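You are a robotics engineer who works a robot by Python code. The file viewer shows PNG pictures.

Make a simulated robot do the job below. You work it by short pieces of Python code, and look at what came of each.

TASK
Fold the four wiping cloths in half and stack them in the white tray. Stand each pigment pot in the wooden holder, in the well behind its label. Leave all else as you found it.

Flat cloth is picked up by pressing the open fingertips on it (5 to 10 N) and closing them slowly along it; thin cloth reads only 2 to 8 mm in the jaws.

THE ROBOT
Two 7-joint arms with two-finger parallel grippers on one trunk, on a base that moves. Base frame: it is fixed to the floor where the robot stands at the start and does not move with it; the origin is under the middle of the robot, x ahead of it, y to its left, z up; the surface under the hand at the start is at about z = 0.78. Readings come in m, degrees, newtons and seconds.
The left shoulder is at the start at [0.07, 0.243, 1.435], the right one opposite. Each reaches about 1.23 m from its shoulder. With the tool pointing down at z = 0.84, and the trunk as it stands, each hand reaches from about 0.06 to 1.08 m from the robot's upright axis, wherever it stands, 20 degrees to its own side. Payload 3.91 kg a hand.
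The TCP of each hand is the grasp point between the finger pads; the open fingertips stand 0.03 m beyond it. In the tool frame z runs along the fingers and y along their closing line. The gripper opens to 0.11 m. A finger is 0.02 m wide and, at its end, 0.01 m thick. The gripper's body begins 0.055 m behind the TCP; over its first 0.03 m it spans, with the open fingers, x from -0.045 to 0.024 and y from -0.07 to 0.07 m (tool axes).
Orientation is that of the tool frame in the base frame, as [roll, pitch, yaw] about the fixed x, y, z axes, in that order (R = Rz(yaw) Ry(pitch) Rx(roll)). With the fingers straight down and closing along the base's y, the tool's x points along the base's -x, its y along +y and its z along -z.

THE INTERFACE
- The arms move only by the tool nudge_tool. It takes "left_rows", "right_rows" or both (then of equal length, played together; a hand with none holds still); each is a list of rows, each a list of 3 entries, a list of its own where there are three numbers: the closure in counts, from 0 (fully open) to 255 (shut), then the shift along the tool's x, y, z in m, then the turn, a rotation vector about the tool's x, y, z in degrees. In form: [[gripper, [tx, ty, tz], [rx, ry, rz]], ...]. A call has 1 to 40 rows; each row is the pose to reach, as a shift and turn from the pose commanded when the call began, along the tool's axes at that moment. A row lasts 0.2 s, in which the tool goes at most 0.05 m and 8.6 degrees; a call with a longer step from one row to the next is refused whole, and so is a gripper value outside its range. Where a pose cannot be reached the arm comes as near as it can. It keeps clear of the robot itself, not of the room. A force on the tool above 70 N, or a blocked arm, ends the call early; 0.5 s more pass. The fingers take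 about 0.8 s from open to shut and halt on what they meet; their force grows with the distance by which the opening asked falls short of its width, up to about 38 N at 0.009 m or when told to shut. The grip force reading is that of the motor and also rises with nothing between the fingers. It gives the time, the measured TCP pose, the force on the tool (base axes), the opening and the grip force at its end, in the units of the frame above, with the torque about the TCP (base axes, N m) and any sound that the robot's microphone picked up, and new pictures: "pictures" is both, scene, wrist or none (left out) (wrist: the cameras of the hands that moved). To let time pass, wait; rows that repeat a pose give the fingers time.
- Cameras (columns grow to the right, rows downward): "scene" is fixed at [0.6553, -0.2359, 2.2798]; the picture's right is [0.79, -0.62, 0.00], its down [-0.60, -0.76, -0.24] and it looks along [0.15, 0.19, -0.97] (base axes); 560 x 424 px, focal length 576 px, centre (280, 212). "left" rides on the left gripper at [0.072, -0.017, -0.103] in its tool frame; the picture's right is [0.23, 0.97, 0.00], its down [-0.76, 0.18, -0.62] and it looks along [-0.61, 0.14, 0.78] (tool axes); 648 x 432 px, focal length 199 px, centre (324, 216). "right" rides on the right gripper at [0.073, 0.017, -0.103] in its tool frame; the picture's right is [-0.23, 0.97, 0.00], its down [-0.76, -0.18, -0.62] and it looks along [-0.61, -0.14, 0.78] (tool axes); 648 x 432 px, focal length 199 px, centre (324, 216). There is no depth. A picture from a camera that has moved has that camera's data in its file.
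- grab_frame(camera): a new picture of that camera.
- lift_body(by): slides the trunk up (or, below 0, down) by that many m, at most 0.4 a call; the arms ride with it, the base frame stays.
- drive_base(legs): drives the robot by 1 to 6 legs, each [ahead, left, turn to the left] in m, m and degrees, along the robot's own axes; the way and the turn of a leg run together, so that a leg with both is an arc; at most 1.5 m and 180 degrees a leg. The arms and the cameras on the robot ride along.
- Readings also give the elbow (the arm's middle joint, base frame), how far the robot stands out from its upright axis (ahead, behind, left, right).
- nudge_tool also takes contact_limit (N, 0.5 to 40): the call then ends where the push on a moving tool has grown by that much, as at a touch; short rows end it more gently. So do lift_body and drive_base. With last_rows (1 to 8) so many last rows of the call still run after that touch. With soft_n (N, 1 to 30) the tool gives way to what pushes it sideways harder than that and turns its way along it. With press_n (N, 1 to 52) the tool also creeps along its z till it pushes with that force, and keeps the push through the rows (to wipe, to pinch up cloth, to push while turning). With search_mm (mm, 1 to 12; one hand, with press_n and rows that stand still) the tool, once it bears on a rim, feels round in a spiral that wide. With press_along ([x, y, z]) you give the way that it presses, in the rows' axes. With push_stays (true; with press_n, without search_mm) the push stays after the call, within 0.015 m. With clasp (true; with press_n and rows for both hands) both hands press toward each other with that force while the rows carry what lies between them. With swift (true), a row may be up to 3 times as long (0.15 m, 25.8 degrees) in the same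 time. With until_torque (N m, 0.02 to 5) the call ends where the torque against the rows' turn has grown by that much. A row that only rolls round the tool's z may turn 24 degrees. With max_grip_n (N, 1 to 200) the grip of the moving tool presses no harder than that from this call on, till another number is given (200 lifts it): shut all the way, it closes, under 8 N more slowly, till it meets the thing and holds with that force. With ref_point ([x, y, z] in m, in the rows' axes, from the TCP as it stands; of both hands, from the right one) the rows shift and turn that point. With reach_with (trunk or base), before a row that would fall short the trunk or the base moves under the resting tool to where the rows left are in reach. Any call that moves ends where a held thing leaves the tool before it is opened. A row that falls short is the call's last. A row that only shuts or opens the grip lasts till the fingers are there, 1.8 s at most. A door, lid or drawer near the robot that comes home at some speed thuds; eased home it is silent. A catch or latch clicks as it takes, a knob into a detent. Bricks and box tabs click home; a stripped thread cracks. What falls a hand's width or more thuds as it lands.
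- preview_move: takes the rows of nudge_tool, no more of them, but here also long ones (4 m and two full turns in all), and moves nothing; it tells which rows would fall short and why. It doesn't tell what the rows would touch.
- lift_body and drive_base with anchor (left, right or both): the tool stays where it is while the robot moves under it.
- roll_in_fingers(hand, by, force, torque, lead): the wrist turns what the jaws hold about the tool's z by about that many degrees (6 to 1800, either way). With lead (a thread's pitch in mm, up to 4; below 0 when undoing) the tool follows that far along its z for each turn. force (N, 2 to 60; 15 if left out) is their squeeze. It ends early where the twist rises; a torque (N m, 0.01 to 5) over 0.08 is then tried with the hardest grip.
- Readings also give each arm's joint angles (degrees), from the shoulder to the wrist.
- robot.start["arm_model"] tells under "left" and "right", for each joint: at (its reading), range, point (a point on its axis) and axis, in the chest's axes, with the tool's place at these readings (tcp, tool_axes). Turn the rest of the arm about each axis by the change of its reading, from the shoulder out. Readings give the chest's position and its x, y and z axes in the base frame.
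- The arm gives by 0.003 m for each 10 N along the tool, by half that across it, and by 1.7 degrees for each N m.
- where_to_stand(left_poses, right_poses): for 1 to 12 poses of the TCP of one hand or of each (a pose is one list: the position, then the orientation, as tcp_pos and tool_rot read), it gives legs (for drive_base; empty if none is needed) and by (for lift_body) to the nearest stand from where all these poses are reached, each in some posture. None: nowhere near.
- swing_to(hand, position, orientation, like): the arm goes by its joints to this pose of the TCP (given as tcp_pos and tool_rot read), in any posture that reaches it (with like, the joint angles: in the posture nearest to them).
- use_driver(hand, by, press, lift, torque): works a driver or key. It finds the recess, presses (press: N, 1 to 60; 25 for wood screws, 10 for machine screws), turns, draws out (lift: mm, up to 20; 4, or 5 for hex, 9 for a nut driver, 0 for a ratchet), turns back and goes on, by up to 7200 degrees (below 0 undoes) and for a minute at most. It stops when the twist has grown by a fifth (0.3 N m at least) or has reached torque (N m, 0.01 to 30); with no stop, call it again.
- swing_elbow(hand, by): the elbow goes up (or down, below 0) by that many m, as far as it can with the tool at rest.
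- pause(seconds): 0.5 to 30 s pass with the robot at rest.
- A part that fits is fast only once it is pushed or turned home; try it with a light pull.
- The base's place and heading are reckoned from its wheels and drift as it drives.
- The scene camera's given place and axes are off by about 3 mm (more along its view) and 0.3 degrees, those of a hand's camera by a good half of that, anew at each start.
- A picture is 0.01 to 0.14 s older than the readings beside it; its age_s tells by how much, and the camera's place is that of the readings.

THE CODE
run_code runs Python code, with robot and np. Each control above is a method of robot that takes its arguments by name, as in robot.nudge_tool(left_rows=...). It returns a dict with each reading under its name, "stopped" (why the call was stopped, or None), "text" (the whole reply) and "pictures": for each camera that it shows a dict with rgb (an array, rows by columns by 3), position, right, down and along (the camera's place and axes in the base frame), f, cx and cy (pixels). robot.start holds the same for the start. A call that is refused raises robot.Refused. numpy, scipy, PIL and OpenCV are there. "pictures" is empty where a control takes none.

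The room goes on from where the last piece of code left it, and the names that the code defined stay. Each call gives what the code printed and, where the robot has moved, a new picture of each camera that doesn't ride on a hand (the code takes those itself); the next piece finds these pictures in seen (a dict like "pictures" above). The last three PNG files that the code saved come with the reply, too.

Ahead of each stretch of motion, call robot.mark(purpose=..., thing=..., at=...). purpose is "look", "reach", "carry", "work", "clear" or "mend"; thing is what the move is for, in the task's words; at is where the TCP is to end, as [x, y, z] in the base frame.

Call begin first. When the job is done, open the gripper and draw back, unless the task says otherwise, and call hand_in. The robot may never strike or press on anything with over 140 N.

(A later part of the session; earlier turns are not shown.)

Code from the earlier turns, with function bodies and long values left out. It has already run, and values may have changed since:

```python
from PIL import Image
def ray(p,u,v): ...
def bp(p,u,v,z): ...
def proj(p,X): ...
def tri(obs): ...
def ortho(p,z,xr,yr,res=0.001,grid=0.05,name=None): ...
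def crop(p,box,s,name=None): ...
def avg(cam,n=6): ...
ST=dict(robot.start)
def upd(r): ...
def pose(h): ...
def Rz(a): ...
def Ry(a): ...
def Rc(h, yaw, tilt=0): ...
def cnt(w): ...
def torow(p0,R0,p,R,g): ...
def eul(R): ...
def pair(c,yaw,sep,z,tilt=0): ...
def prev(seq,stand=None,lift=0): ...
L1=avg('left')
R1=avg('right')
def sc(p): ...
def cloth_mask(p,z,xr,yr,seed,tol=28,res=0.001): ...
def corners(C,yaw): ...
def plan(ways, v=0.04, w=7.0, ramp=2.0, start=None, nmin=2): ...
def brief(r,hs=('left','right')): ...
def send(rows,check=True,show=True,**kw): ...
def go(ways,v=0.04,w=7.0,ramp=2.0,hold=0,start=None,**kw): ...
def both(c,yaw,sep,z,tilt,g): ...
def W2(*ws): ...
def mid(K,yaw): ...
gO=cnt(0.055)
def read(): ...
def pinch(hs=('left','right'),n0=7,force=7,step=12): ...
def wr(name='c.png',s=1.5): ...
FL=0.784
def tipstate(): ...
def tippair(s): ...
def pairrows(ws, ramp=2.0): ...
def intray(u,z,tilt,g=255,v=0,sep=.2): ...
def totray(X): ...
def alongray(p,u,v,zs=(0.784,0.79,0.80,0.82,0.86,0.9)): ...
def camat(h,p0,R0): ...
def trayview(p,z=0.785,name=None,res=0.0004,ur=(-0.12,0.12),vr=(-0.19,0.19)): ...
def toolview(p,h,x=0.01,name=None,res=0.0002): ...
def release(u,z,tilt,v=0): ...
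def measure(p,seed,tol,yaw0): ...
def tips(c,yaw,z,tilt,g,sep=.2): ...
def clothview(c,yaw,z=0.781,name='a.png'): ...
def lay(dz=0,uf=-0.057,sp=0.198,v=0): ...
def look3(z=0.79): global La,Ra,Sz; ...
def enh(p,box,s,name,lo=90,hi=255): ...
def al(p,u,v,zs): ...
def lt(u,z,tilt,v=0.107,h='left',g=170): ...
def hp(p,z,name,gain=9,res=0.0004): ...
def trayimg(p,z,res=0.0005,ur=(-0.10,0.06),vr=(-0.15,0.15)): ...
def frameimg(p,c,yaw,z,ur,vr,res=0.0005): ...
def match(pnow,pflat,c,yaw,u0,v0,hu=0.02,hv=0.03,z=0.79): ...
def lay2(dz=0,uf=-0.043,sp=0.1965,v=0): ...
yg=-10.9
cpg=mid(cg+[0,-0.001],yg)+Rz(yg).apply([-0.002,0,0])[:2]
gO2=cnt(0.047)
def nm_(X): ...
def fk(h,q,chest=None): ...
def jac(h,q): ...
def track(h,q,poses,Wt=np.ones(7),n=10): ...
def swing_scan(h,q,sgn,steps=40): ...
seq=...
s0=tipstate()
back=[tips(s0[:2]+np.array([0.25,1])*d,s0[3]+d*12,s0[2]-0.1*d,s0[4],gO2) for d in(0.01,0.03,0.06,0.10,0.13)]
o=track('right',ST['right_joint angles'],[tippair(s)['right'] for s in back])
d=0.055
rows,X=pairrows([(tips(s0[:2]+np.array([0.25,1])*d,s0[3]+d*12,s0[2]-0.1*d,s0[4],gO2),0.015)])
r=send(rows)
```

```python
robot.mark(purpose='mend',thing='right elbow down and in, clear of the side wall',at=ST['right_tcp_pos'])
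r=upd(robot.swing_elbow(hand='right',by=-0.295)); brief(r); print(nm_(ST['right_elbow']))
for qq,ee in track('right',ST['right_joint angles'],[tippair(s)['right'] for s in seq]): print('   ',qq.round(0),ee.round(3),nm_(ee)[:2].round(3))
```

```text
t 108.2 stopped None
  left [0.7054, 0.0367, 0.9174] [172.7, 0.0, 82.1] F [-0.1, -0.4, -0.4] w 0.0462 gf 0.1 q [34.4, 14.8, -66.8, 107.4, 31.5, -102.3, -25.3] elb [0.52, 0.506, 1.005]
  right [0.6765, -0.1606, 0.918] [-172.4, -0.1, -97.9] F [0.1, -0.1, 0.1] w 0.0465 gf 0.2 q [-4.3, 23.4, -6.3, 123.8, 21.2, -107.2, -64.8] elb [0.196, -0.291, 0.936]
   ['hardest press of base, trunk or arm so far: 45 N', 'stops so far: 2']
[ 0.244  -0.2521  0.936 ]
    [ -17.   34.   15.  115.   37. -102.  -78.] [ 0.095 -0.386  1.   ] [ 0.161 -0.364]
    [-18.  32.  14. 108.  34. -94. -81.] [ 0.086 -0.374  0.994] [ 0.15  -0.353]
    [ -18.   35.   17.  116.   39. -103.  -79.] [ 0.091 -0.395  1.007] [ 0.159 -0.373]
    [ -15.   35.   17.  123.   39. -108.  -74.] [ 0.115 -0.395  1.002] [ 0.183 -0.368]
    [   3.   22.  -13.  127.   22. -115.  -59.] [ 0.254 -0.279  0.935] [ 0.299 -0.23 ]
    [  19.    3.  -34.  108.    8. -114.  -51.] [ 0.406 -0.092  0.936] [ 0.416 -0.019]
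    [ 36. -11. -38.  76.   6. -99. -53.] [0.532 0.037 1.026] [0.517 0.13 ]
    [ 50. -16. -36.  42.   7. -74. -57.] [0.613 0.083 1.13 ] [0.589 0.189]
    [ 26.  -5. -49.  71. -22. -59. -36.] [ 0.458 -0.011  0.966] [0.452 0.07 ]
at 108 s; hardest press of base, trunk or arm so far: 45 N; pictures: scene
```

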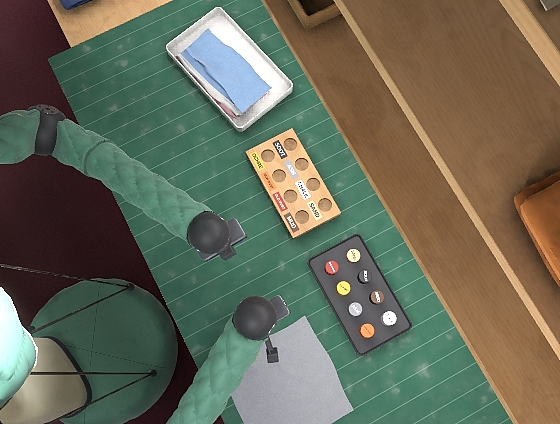

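```python
robot.mark(purpose='reach',thing='grey wiping cloth',at=[float(x) for x in tippair(tips(cpg,yg,0.782,0,gO))['left'][0]])
rows,X=pairrows([(tips(cpg+[0.035,0.10],yg+1,0.875,3,gO2),0.03),(tips(cpg+[0.003,0.008],yg,0.842,0,gO2),0.028),(tips(cpg,yg,0.82,0,gO2),0.02)]); print(X)
k=7
r=send({h:rows[h][:k] for h in rows}); m=nm_(ST['right_elbow'])[1]; print('elbow m',m)
pred=min(nm_(e)[1] for q,e in track('right',ST['right_joint angles'],[tippair(s)['right'] for s in seq[:2]])); print('pred',pred)
if not r['stopped'] and pred>-0.41:
    rows,X=pairrows([(tips(cpg+[0.003,0.008],yg,0.842,0,gO2),0.028),(tips(cpg,yg,0.82,0,gO2),0.02)])
    r=send(rows); print(nm_(ST['right_elbow']))
    clothview(cpg,yg)
```

```text
[[  0.6921  -0.0698   0.8879  -8.3643   7.2499   0.1995 146.    ]
 [  0.6842  -0.0909   0.8874  -8.5827   6.6679   0.1996 146.    ]
 [  0.6742  -0.1179   0.886   -8.8652   5.9043   0.1997 146.    ]
 [  0.6644  -0.1444   0.8839  -9.1433   5.1403   0.1998 146.    ]
 [  0.655   -0.1703   0.8811  -9.4172   4.376    0.1999 146.    ]
 [  0.6458  -0.1957   0.8778  -9.6871   3.6113   0.2    146.    ]
 [  0.6369  -0.2207   0.8742  -9.9555   2.8389   0.2    146.    ]
 [  0.6273  -0.2482   0.8686 -10.2772   1.8854   0.2    146.    ]
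 [  0.6179  -0.2756   0.8605 -10.6042   0.9      0.2    146.    ]
 [  0.6102  -0.2978   0.8503 -10.8402   0.1825   0.2    146.    ]
 [  0.6058  -0.3101   0.8381 -10.9      0.       0.2    146.    ]
 [  0.604   -0.3149   0.8247 -10.9      0.       0.2    146.    ]
 [  0.6037  -0.3156   0.82   -10.9      0.       0.2    146.    ]]
t 110.1 stopped None
  left [0.6517, -0.1222, 0.9043] [176.7, 0.0, 79.8] F [0.2, -0.3, -0.3] w 0.0462 gf 0.0 q [34.4, -0.4, -71.5, 95.8, 30.2, -103.9, -22.2] elb [0.521, 0.362, 0.995]
  right [0.6178, -0.3191, 0.9036] [-176.9, 0.0, -100.1] F [0.1, 0.0, 0.0] w 0.0465 gf 0.1 q [-14.1, 30.6, 9.4, 121.6, 32.2, -104.4, -72.3] elb [0.119, -0.359, 0.978]
   ["left joints allow a turn about the tool's z of: [180.0, -60.0]", "right joints allow a turn about the tool's z of: [290.0, -130.0]", 'hardest press of base, trunk or arm so far: 45 N', 'stops so far: 2']
elbow m -0.3325629
pred -0.36604446051840994
t 111.7 stopped None
  left [0.6237, -0.2175, 0.8499] [-179.7, 0.0, 79.4] F [-0.1, -0.2, 0.0] w 0.0462 gf 0.1 q [33.0, -10.0, -74.3, 81.2, 29.4, -98.8, -22.4] elb [0.499, 0.272, 0.998]
  right [0.5848, -0.4135, 0.8505] [179.9, 0.0, -100.8] F [0.5, -0.1, -0.1] w 0.0465 gf 0.2 q [-19.1, 33.0, 15.8, 113.3, 36.0, -98.6, -79.7] elb [0.082, -0.381, 1.0]
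   ["left joints allow a turn about the tool's z of: [170.0, -10.0]", "right joints allow a turn about the tool's z of: [170.0, -120.0]", 'hardest press of base, trunk or arm so far: 45 N', 'stops so far: 2']
[ 0.1476 -0.3607  1.    ]
at 112 s; hardest press of base, trunk or arm so far: 45 N; pictures: scene, a.png
```

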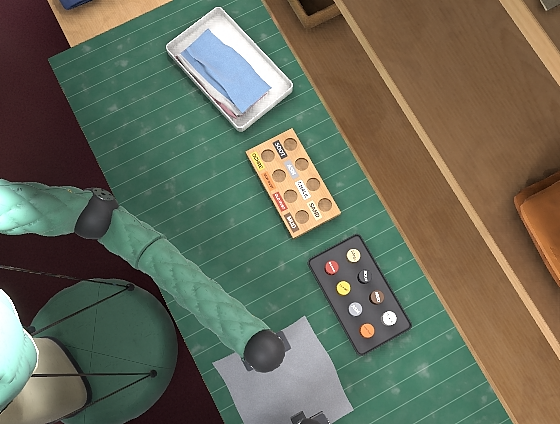

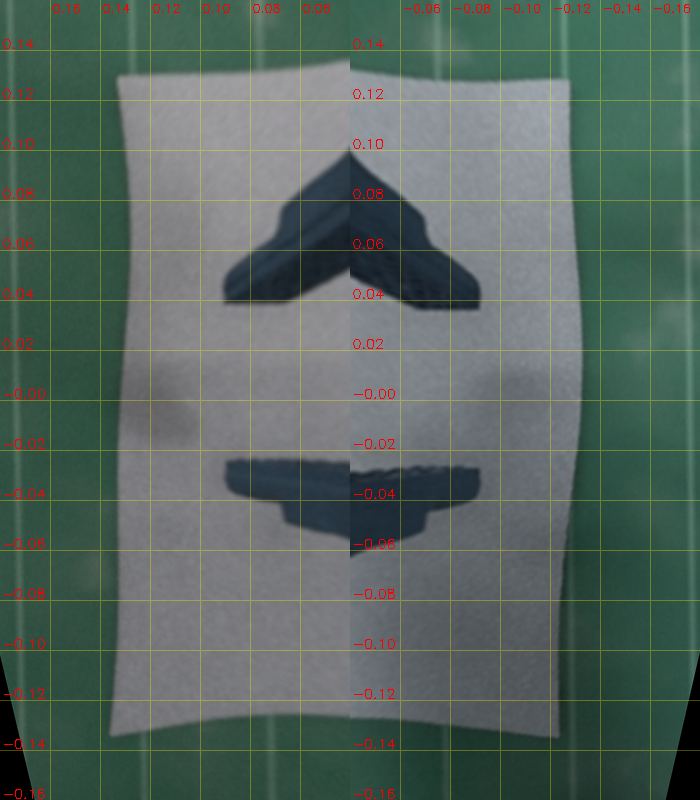

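```python
cpg2=cpg+Rz(yg).apply([-0.001,0,0])[:2]
rows,X=pairrows([(tips(cpg2,yg,0.785,0,gO2),0.02)]); r=send(rows,show=False); print(r['stopped'])
if not r['stopped']:
    r=pinch(n0=4)
clothview(cpg2,yg); La,Ra=wr()
```

```text
None
t 117.5 stopped None
  left [0.6215, -0.218, 0.8114] [179.8, 0.2, 78.8] F [1.8, 0.3, 8.6] w 0.0021 gf 24.1 q [31.9, -10.1, -75.6, 77.7, 28.2, -94.7, -23.8] elb [0.491, 0.271, 0.993]
  right [0.5839, -0.4135, 0.8115] [180.0, -0.1, -101.0] F [-1.5, 1.5, 6.4] w 0.0024 gf 28.7 q [-19.1, 32.0, 14.1, 109.7, 34.2, -94.7, -80.8] elb [0.081, -0.372, 0.994]
   ["left joints allow a turn about the tool's z of: [170.0, -10.0]", "right joints allow a turn about the tool's z of: [170.0, -120.0]", 'hardest press of base, trunk or arm so far: 45 N', 'stops so far: 2']
at 118 s; hardest press of base, trunk or arm so far: 45 N; pictures: scene, a.png, c.png
```

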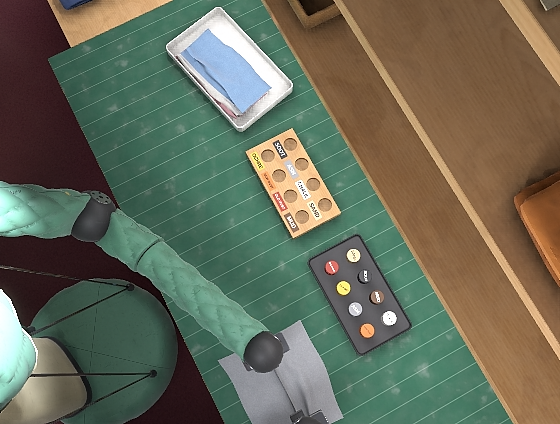

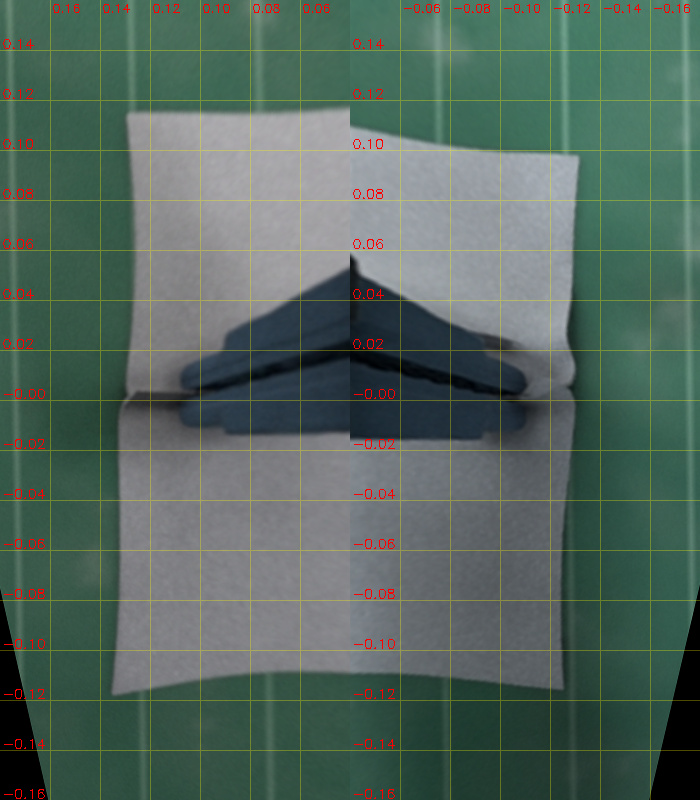

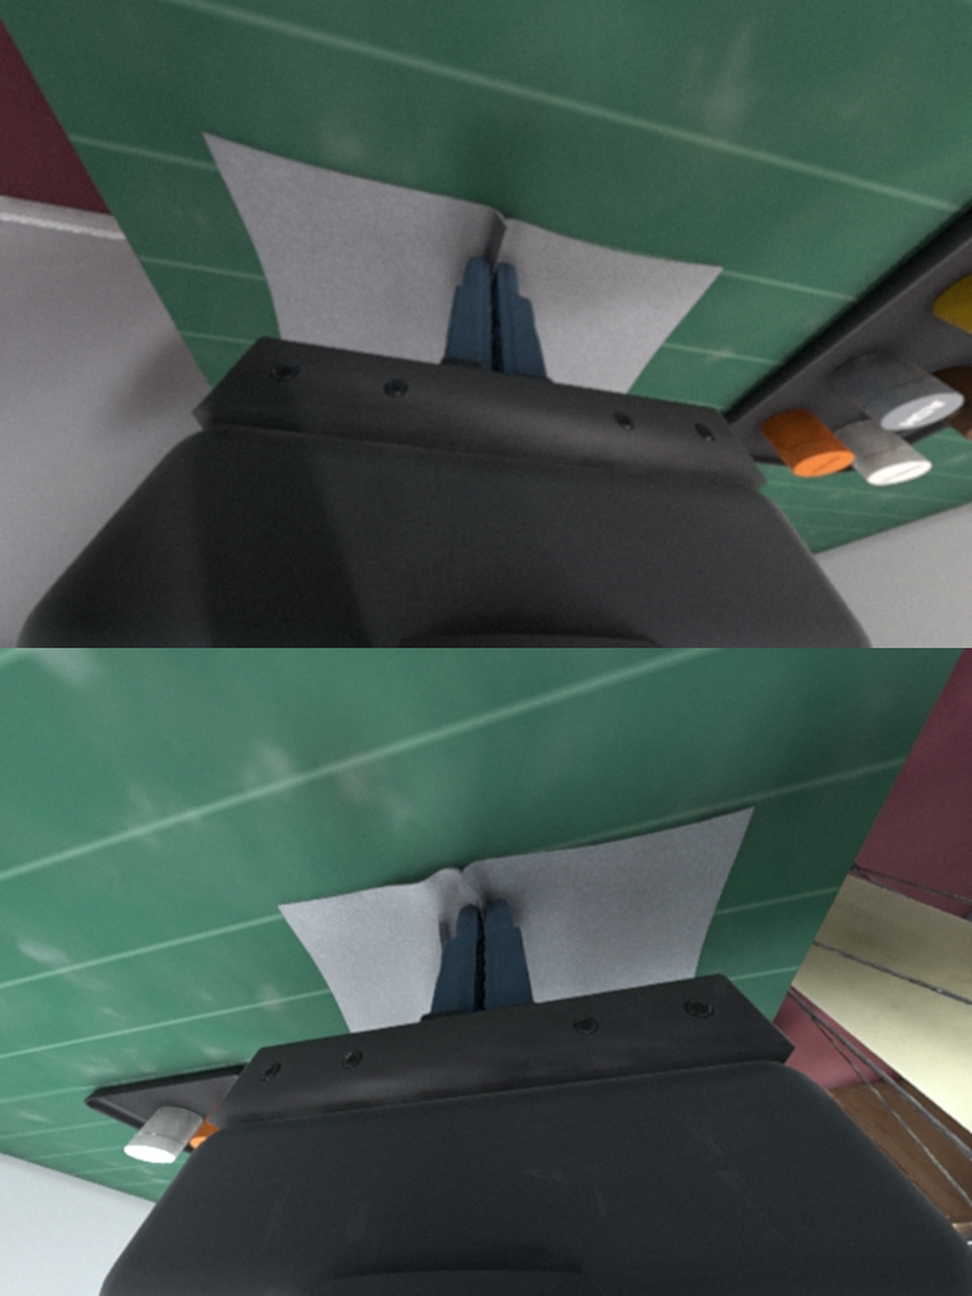

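```python
s0=tipstate(); print(s0); sp=0.198
rows,X=pairrows([(tips(s0[:2]+[0,0.005],s0[3],0.87,0,255,sp),0.018),(tips(s0[:2]+[0.025,0.06],s0[3]+1,0.945,7,255,sp),0.02)],ramp=3)
print('pred',min(nm_(e)[1] for q,e in track('right',ST['right_joint angles'],[tippair(s)['right'] for s in X],n=2)))
robot.mark(purpose='work',thing='grey wiping cloth (fold in half)',at=[float(x) for x in tippair(X[-1])['left'][0]])
r=send(rows); print(nm_(ST['right_elbow']))
La=avg('left',5);Ra=avg('right',5);Sz=avg('scene',5); LP=La; RP=Ra
enh(La,(250,60,390,250),6,'a.png',10,190);enh(Ra,(260,60,400,250),6,'b.png',10,200)
```

```text
[  0.6027  -0.3158   0.7815 -10.9166   0.0994   0.199  255.    ]
pred -0.37381891640888537
t 120.6 stopped None
  left [0.641, -0.1578, 0.9722] [173.1, -0.1, 80.2] F [-0.4, -0.9, -0.7] w 0.0021 gf 23.8 q [36.7, -4.6, -71.5, 98.2, 28.6, -108.9, -19.0] elb [0.535, 0.322, 1.013]
  right [0.6071, -0.3531, 0.9714] [-173.2, 0.0, -100.2] F [0.2, 0.9, -0.1] w 0.0021 gf 28.6 q [-17.8, 40.0, 13.6, 126.6, 41.4, -101.6, -66.9] elb [0.104, -0.433, 1.036]
   ["left joints allow a turn about the tool's z of: [180.0, -50.0]", "right joints allow a turn about the tool's z of: [260.0, -130.0]", 'hardest press of base, trunk or arm so far: 45 N', 'stops so far: 2']
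[ 0.1783 -0.408   1.036 ]
at 121 s; hardest press of base, trunk or arm so far: 45 N; pictures: scene, a.png, b.png
```

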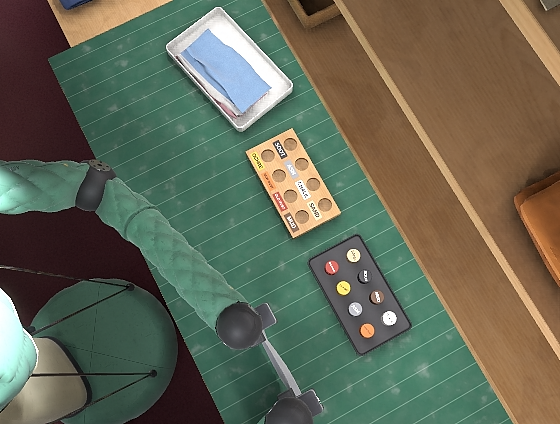

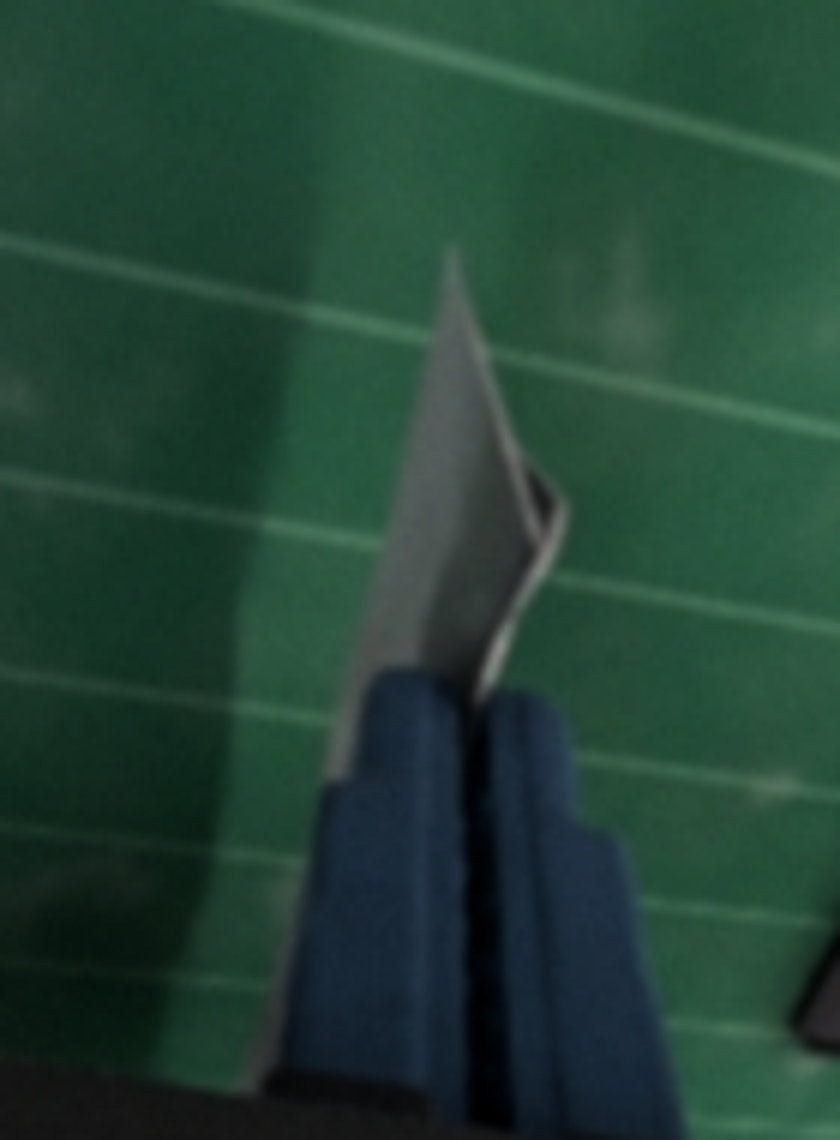

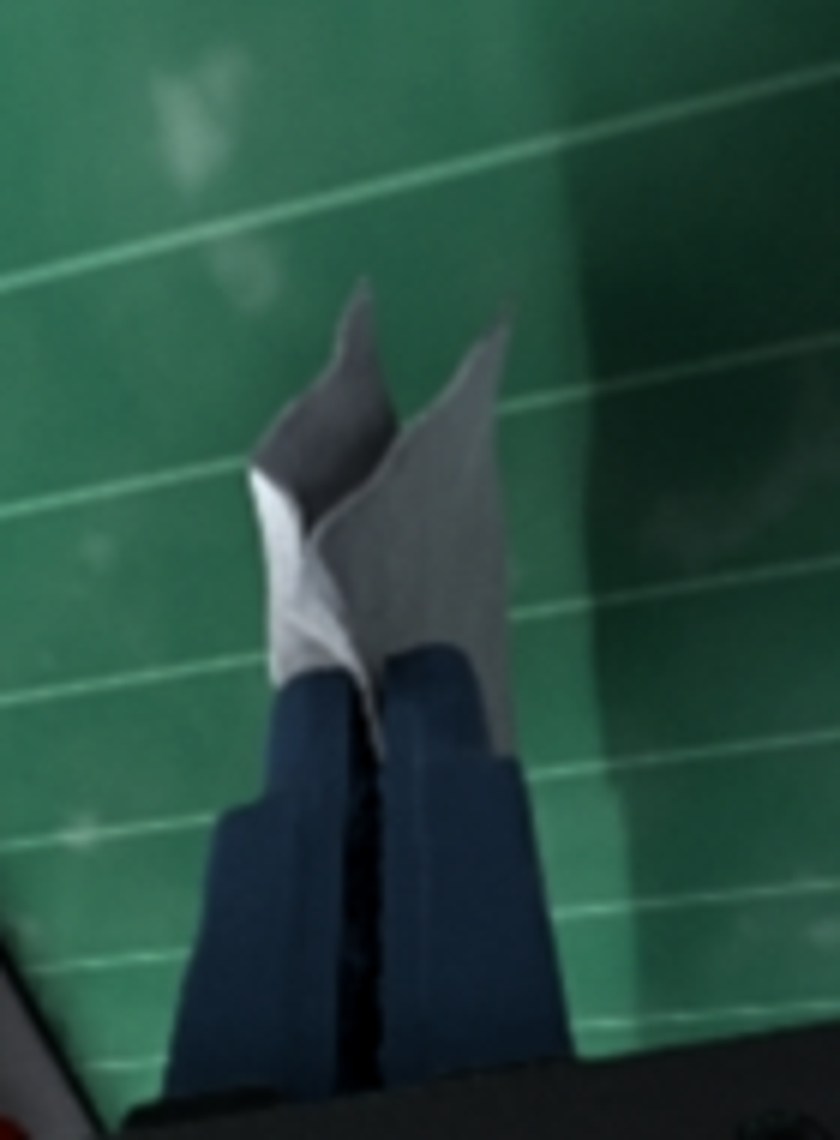

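```python
sp=0.1975
ws=[(tips((0.70,0.0),-7,0.955,15,255,sp),0.034),(tips((0.80,0.28),-2,0.96,17,255,sp),0.036),(intray(-0.07,0.962,18,sep=sp),0.032),(intray(0.04,FL+0.152,20,sep=sp),0.025),(intray(0.078,FL+0.134,20,sep=sp),0.014),(intray(0.087,FL+0.126,20,sep=sp),0.008)]
rows,X=pairrows(ws); print(len(X))
print('pred',[round(nm_(e)[1],2) for q,e in track('right',ST['right_joint angles'],[tippair(s)['right'] for s in X],n=2)][:12])
robot.mark(purpose='carry',thing='folded grey wiping cloth to the white tray',at=[float(x) for x in tippair(X[-1])['left'][0]])
r=send(rows)
La=avg('left',3);Ra=avg('right',3)
crop(La,(200,60,380,250),5,'a.png');crop(Ra,(290,70,470,250),5,'b.png')
Sy=avg('scene',8); S3=Sy
```

```text
35
pred [np.float64(-0.41), np.float64(-0.4), np.float64(-0.39), np.float64(-0.37), np.float64(-0.36), np.float64(-0.34), np.float64(-0.32), np.float64(-0.3), np.float64(-0.27), np.float64(-0.25), np.float64(-0.22), np.float64(-0.19)]
t 129.2 stopped None
  left [1.088, 0.5571, 0.9384] [160.1, 0.0, 92.5] F [-0.4, -0.4, -0.8] w 0.0021 gf 23.9 q [46.0, 39.4, -48.4, 74.6, 46.6, -71.8, -62.3] elb [0.542, 0.722, 1.15]
  right [1.0946, 0.3614, 0.9412] [-160.2, 0.0, -87.2] F [-0.5, 0.5, 0.4] w 0.0021 gf 28.5 q [48.4, -13.6, -37.8, 49.8, 8.4, -79.2, -55.5] elb [0.61, 0.064, 1.112]
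   ["left joints allow a turn about the tool's z of: [120.0, -290.0]", "right joints allow a turn about the tool's z of: [40.0, -130.0]", 'hardest press of base, trunk or arm so far: 45 N', 'stops so far: 2']
at 130 s; hardest press of base, trunk or arm so far: 45 N; pictures: scene, a.png, b.png
```

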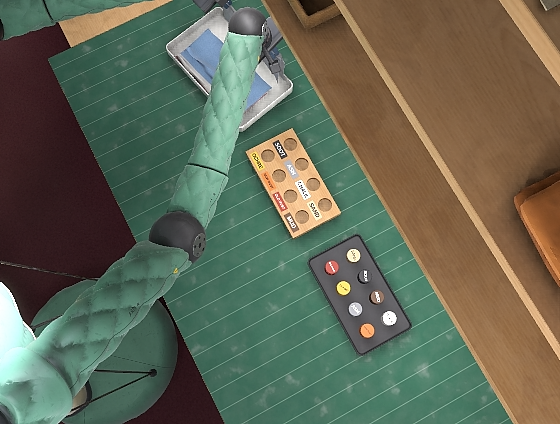

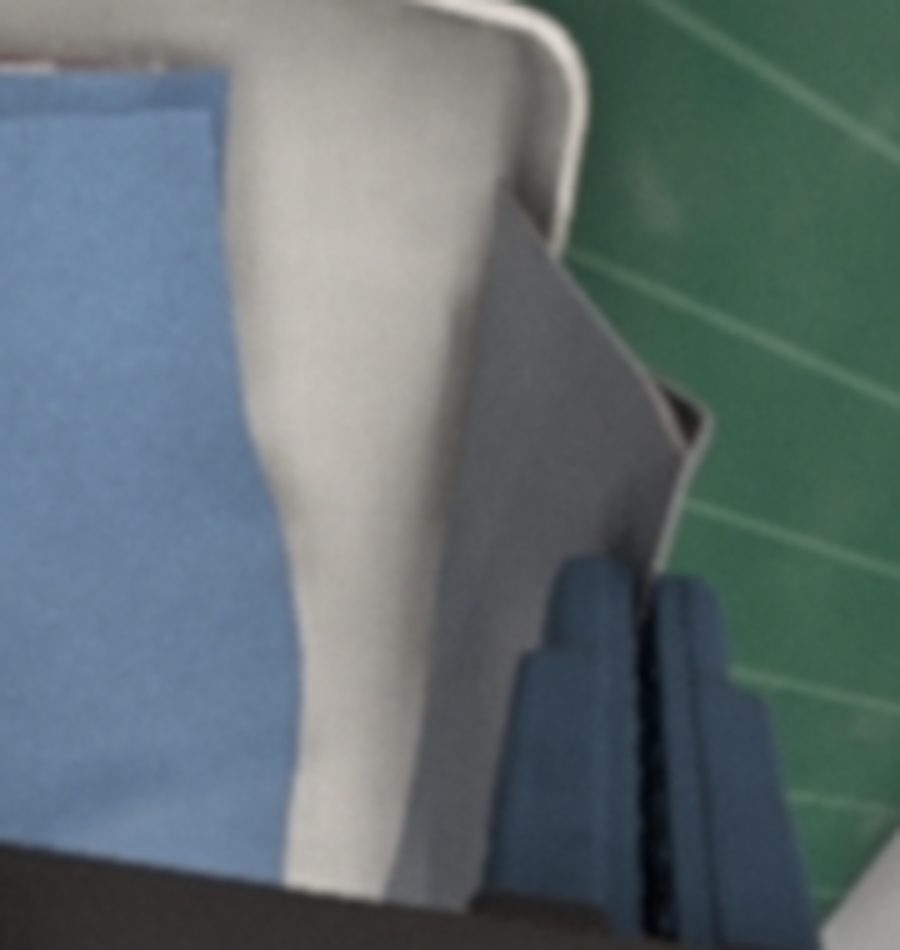

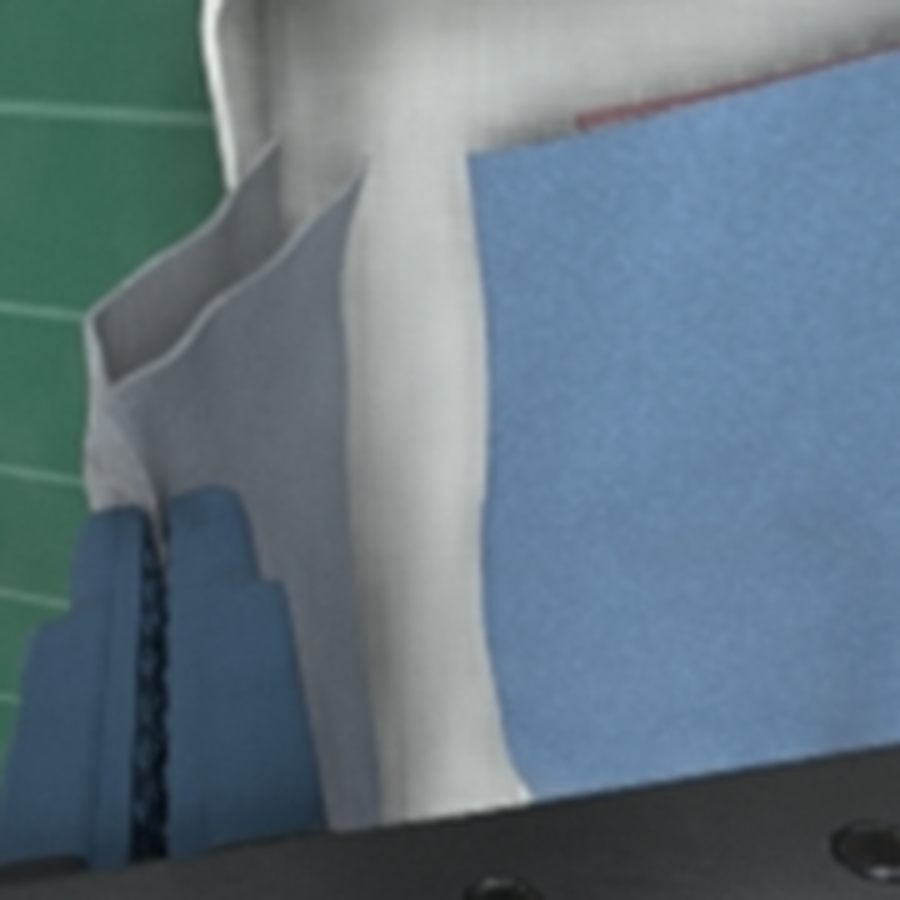

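```python
W=[(0.068,0.117,22,0.010),(0.045,0.107,25,0.012),(0.02,0.094,29,0.012),(-0.012,0.073,36,0.013),(-0.037,0.054,43,0.012),(-0.055,0.040,48,0.010),(-0.054,0.034,50,0.008)]
rows,X=pairrows([(intray(u,FL+h,t,255,0,0.1975),s) for u,h,t,s in W])
robot.mark(purpose='work',thing='grey wiping cloth (lay it folded on the stack)',at=[float(x) for x in tippair(X[-1])['left'][0]])
r=send(rows)
La=avg('left',3);Ra=avg('right',3)
crop(La,(260,60,480,280),4,'a.png');crop(Ra,(170,60,390,280),4,'b.png');trayview(sc(avg('scene',3)),z=0.795,name='c.png');
```

```text
t 134.5 stopped None
  left [0.9351, 0.5496, 0.8373] [130.0, 0.1, 92.9] F [-0.3, -0.2, -1.3] w 0.0021 gf 24.2 q [17.8, 46.8, -41.5, 95.6, 6.4, -43.9, -33.6] elb [0.357, 0.78, 1.074]
  right [0.9432, 0.3531, 0.8364] [-129.6, -0.1, -87.2] F [-1.3, 0.5, 1.2] w 0.0021 gf 29.0 q [25.7, -2.6, -51.2, 76.2, -21.6, -61.3, -34.2] elb [0.455, -0.03, 0.959]
   ["left joints allow a turn about the tool's z of: [210.0, -180.0]", "right joints allow a turn about the tool's z of: [20.0, -210.0]", 'hardest press of base, trunk or arm so far: 45 N', 'stops so far: 2']
at 135 s; hardest press of base, trunk or arm so far: 45 N; pictures: scene, a.png, b.png, c.png
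```

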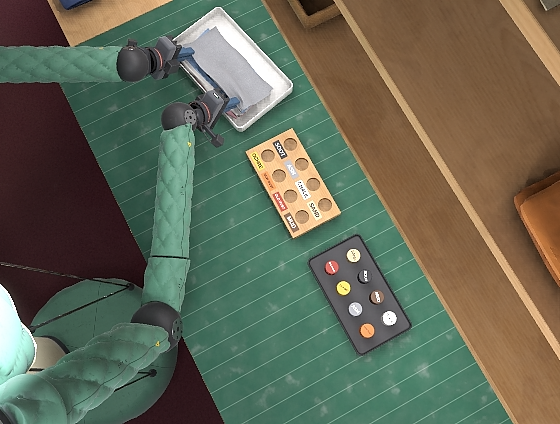

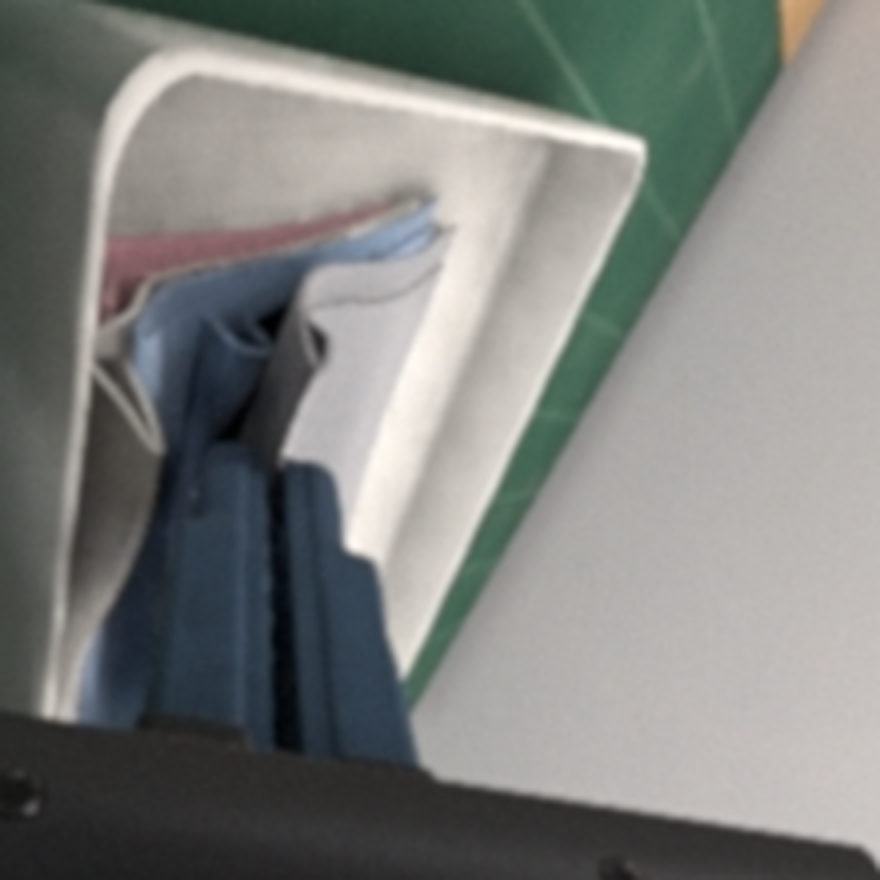

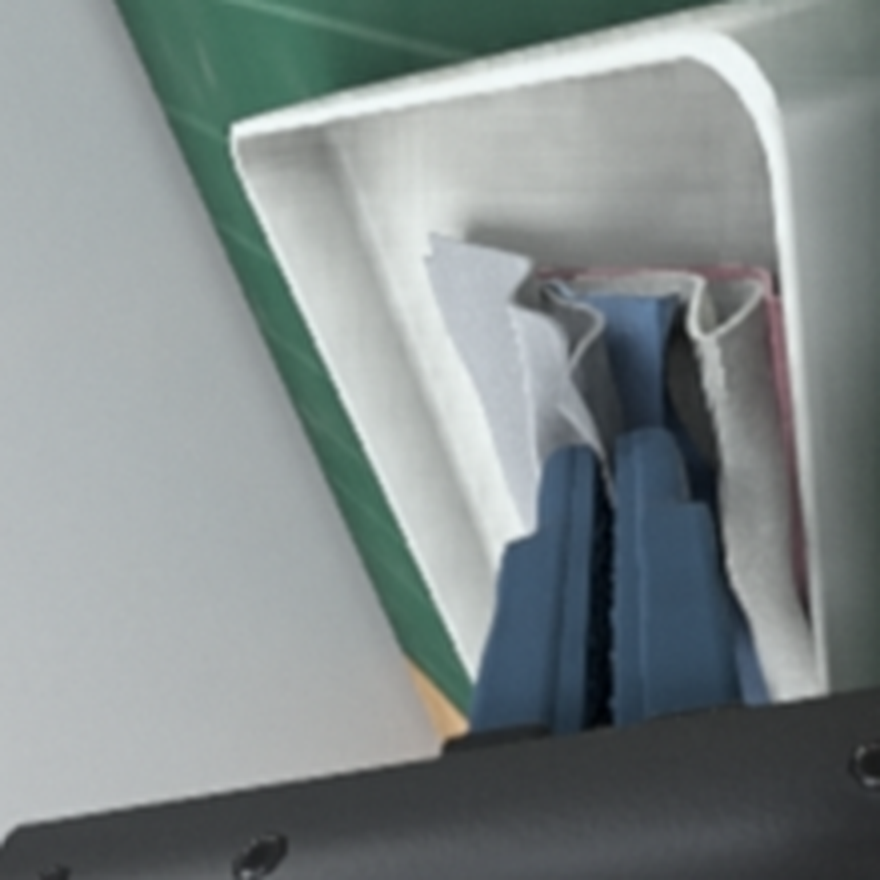

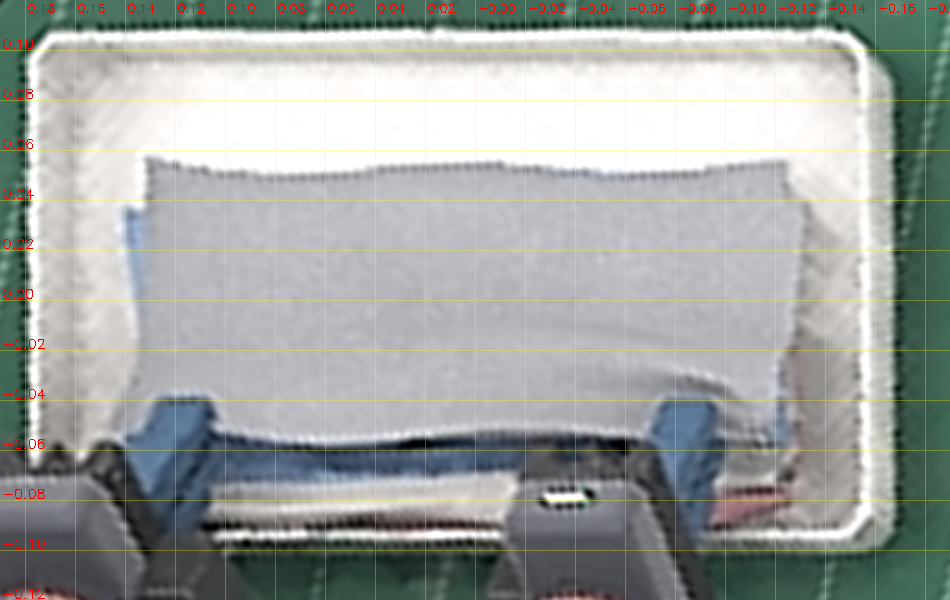

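```python
r=release(-0.054,FL+0.034,50)
look3(0.797)
```

```text
t 137.1 stopped None
  left [0.8994, 0.5499, 0.9162] [141.9, -0.1, 92.5] F [-0.1, -0.4, -0.9] w 0.036 gf 0.1 q [22.6, 54.0, -43.4, 106.0, 25.0, -58.3, -39.6] elb [0.367, 0.826, 1.133]
  right [0.9092, 0.3498, 0.9164] [-142.1, 0.4, -87.4] F [-1.1, 0.4, 0.6] w 0.036 gf 0.0 q [26.1, -3.2, -47.5, 87.2, -9.4, -79.4, -44.3] elb [0.46, -0.026, 0.962]
   ["left joints allow a turn about the tool's z of: [190.0, -220.0]", "right joints allow a turn about the tool's z of: [20.0, -210.0]", 'hardest press of base, trunk or arm so far: 45 N', 'stops so far: 2']
at 137 s; hardest press of base, trunk or arm so far: 45 N; pictures: scene, a.png, b.png, c.png
```

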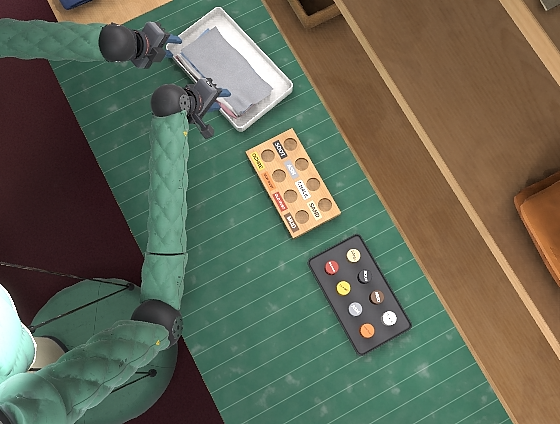

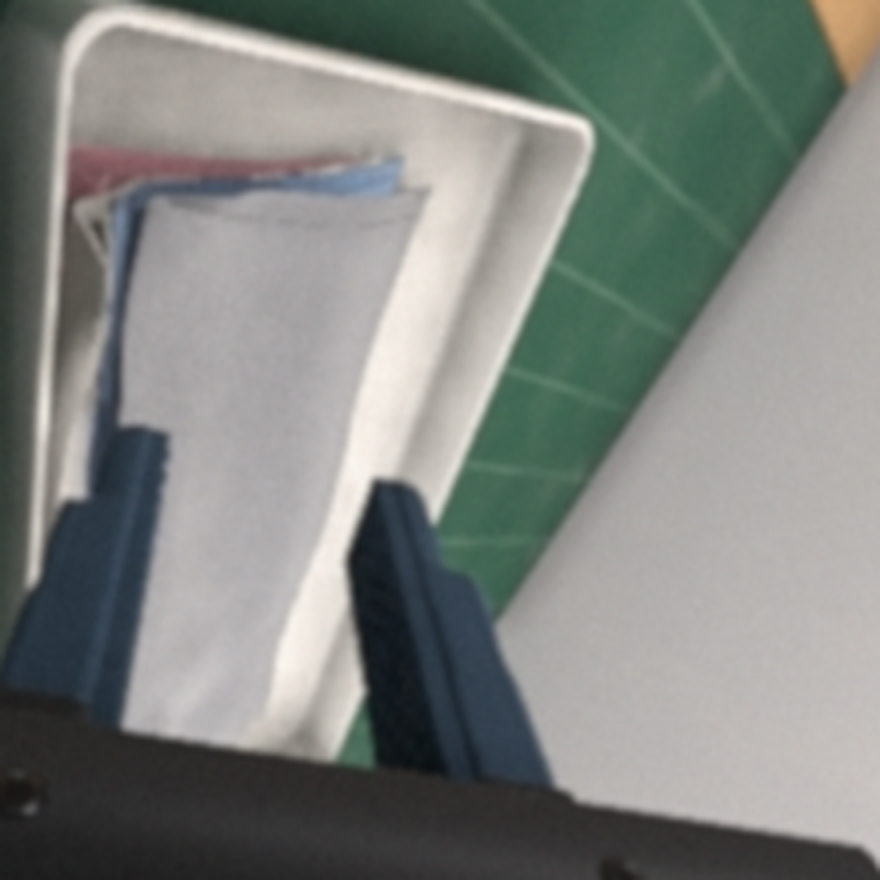

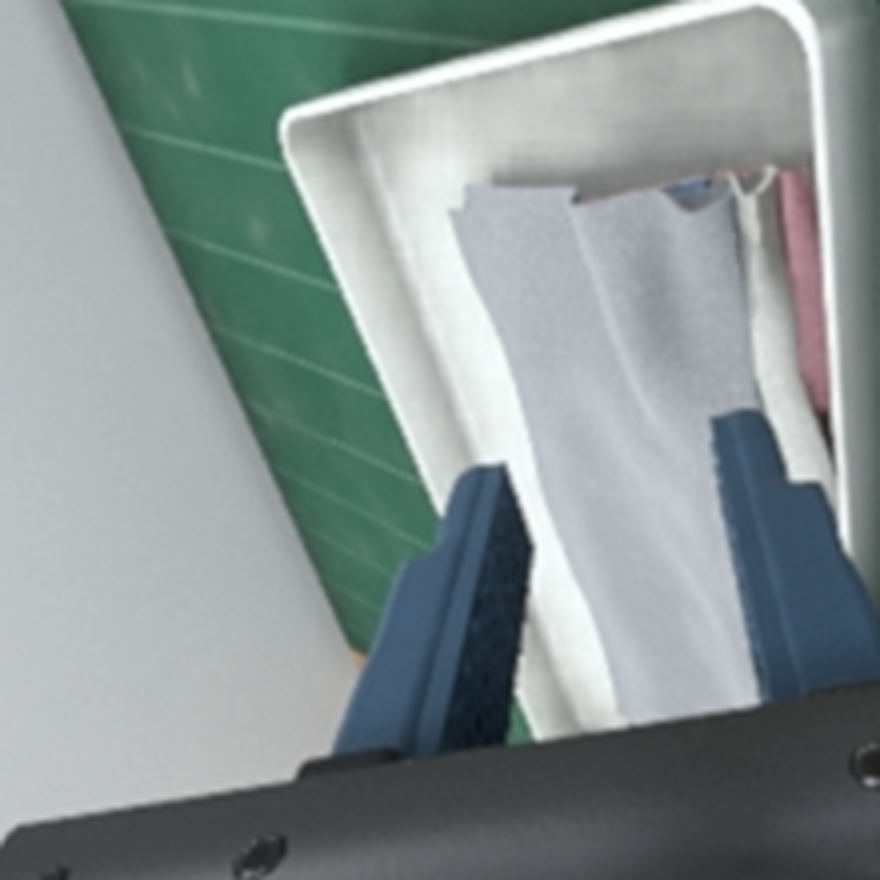

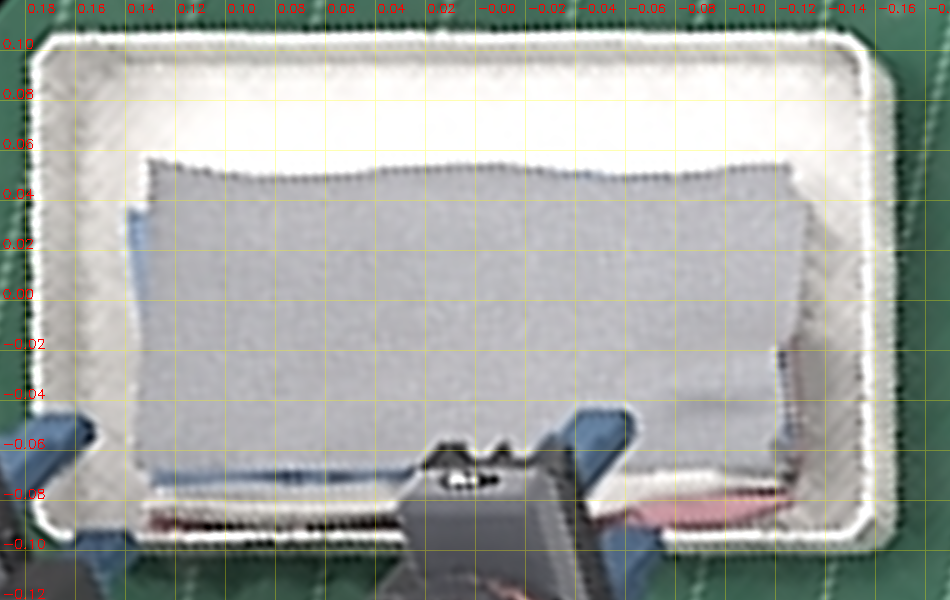

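```python
S4=avg('scene',16)
def rect(p,z,xr,yr,res=0.0003,name=None,grid=0.02): return ortho(p,z,xr,yr,res=res,grid=grid,name=name)
a=rect(sc(S4),0.835,(0.80,1.0),(-0.40,-0.09)); b=rect(R1,0.835,(0.80,1.0),(-0.40,-0.09))
Image.fromarray(np.vstack([a,b])).save('a.png')
a=rect(sc(S4),0.81,(0.85,1.06),(-0.08,0.25)); b=rect(L1,0.81,(0.85,1.06),(-0.08,0.25))
Image.fromarray(np.vstack([a,b])).save('b.png')
```

```text
at 137 s; hardest press of base, trunk or arm so far: 45 N; pictures: a.png, b.png
```

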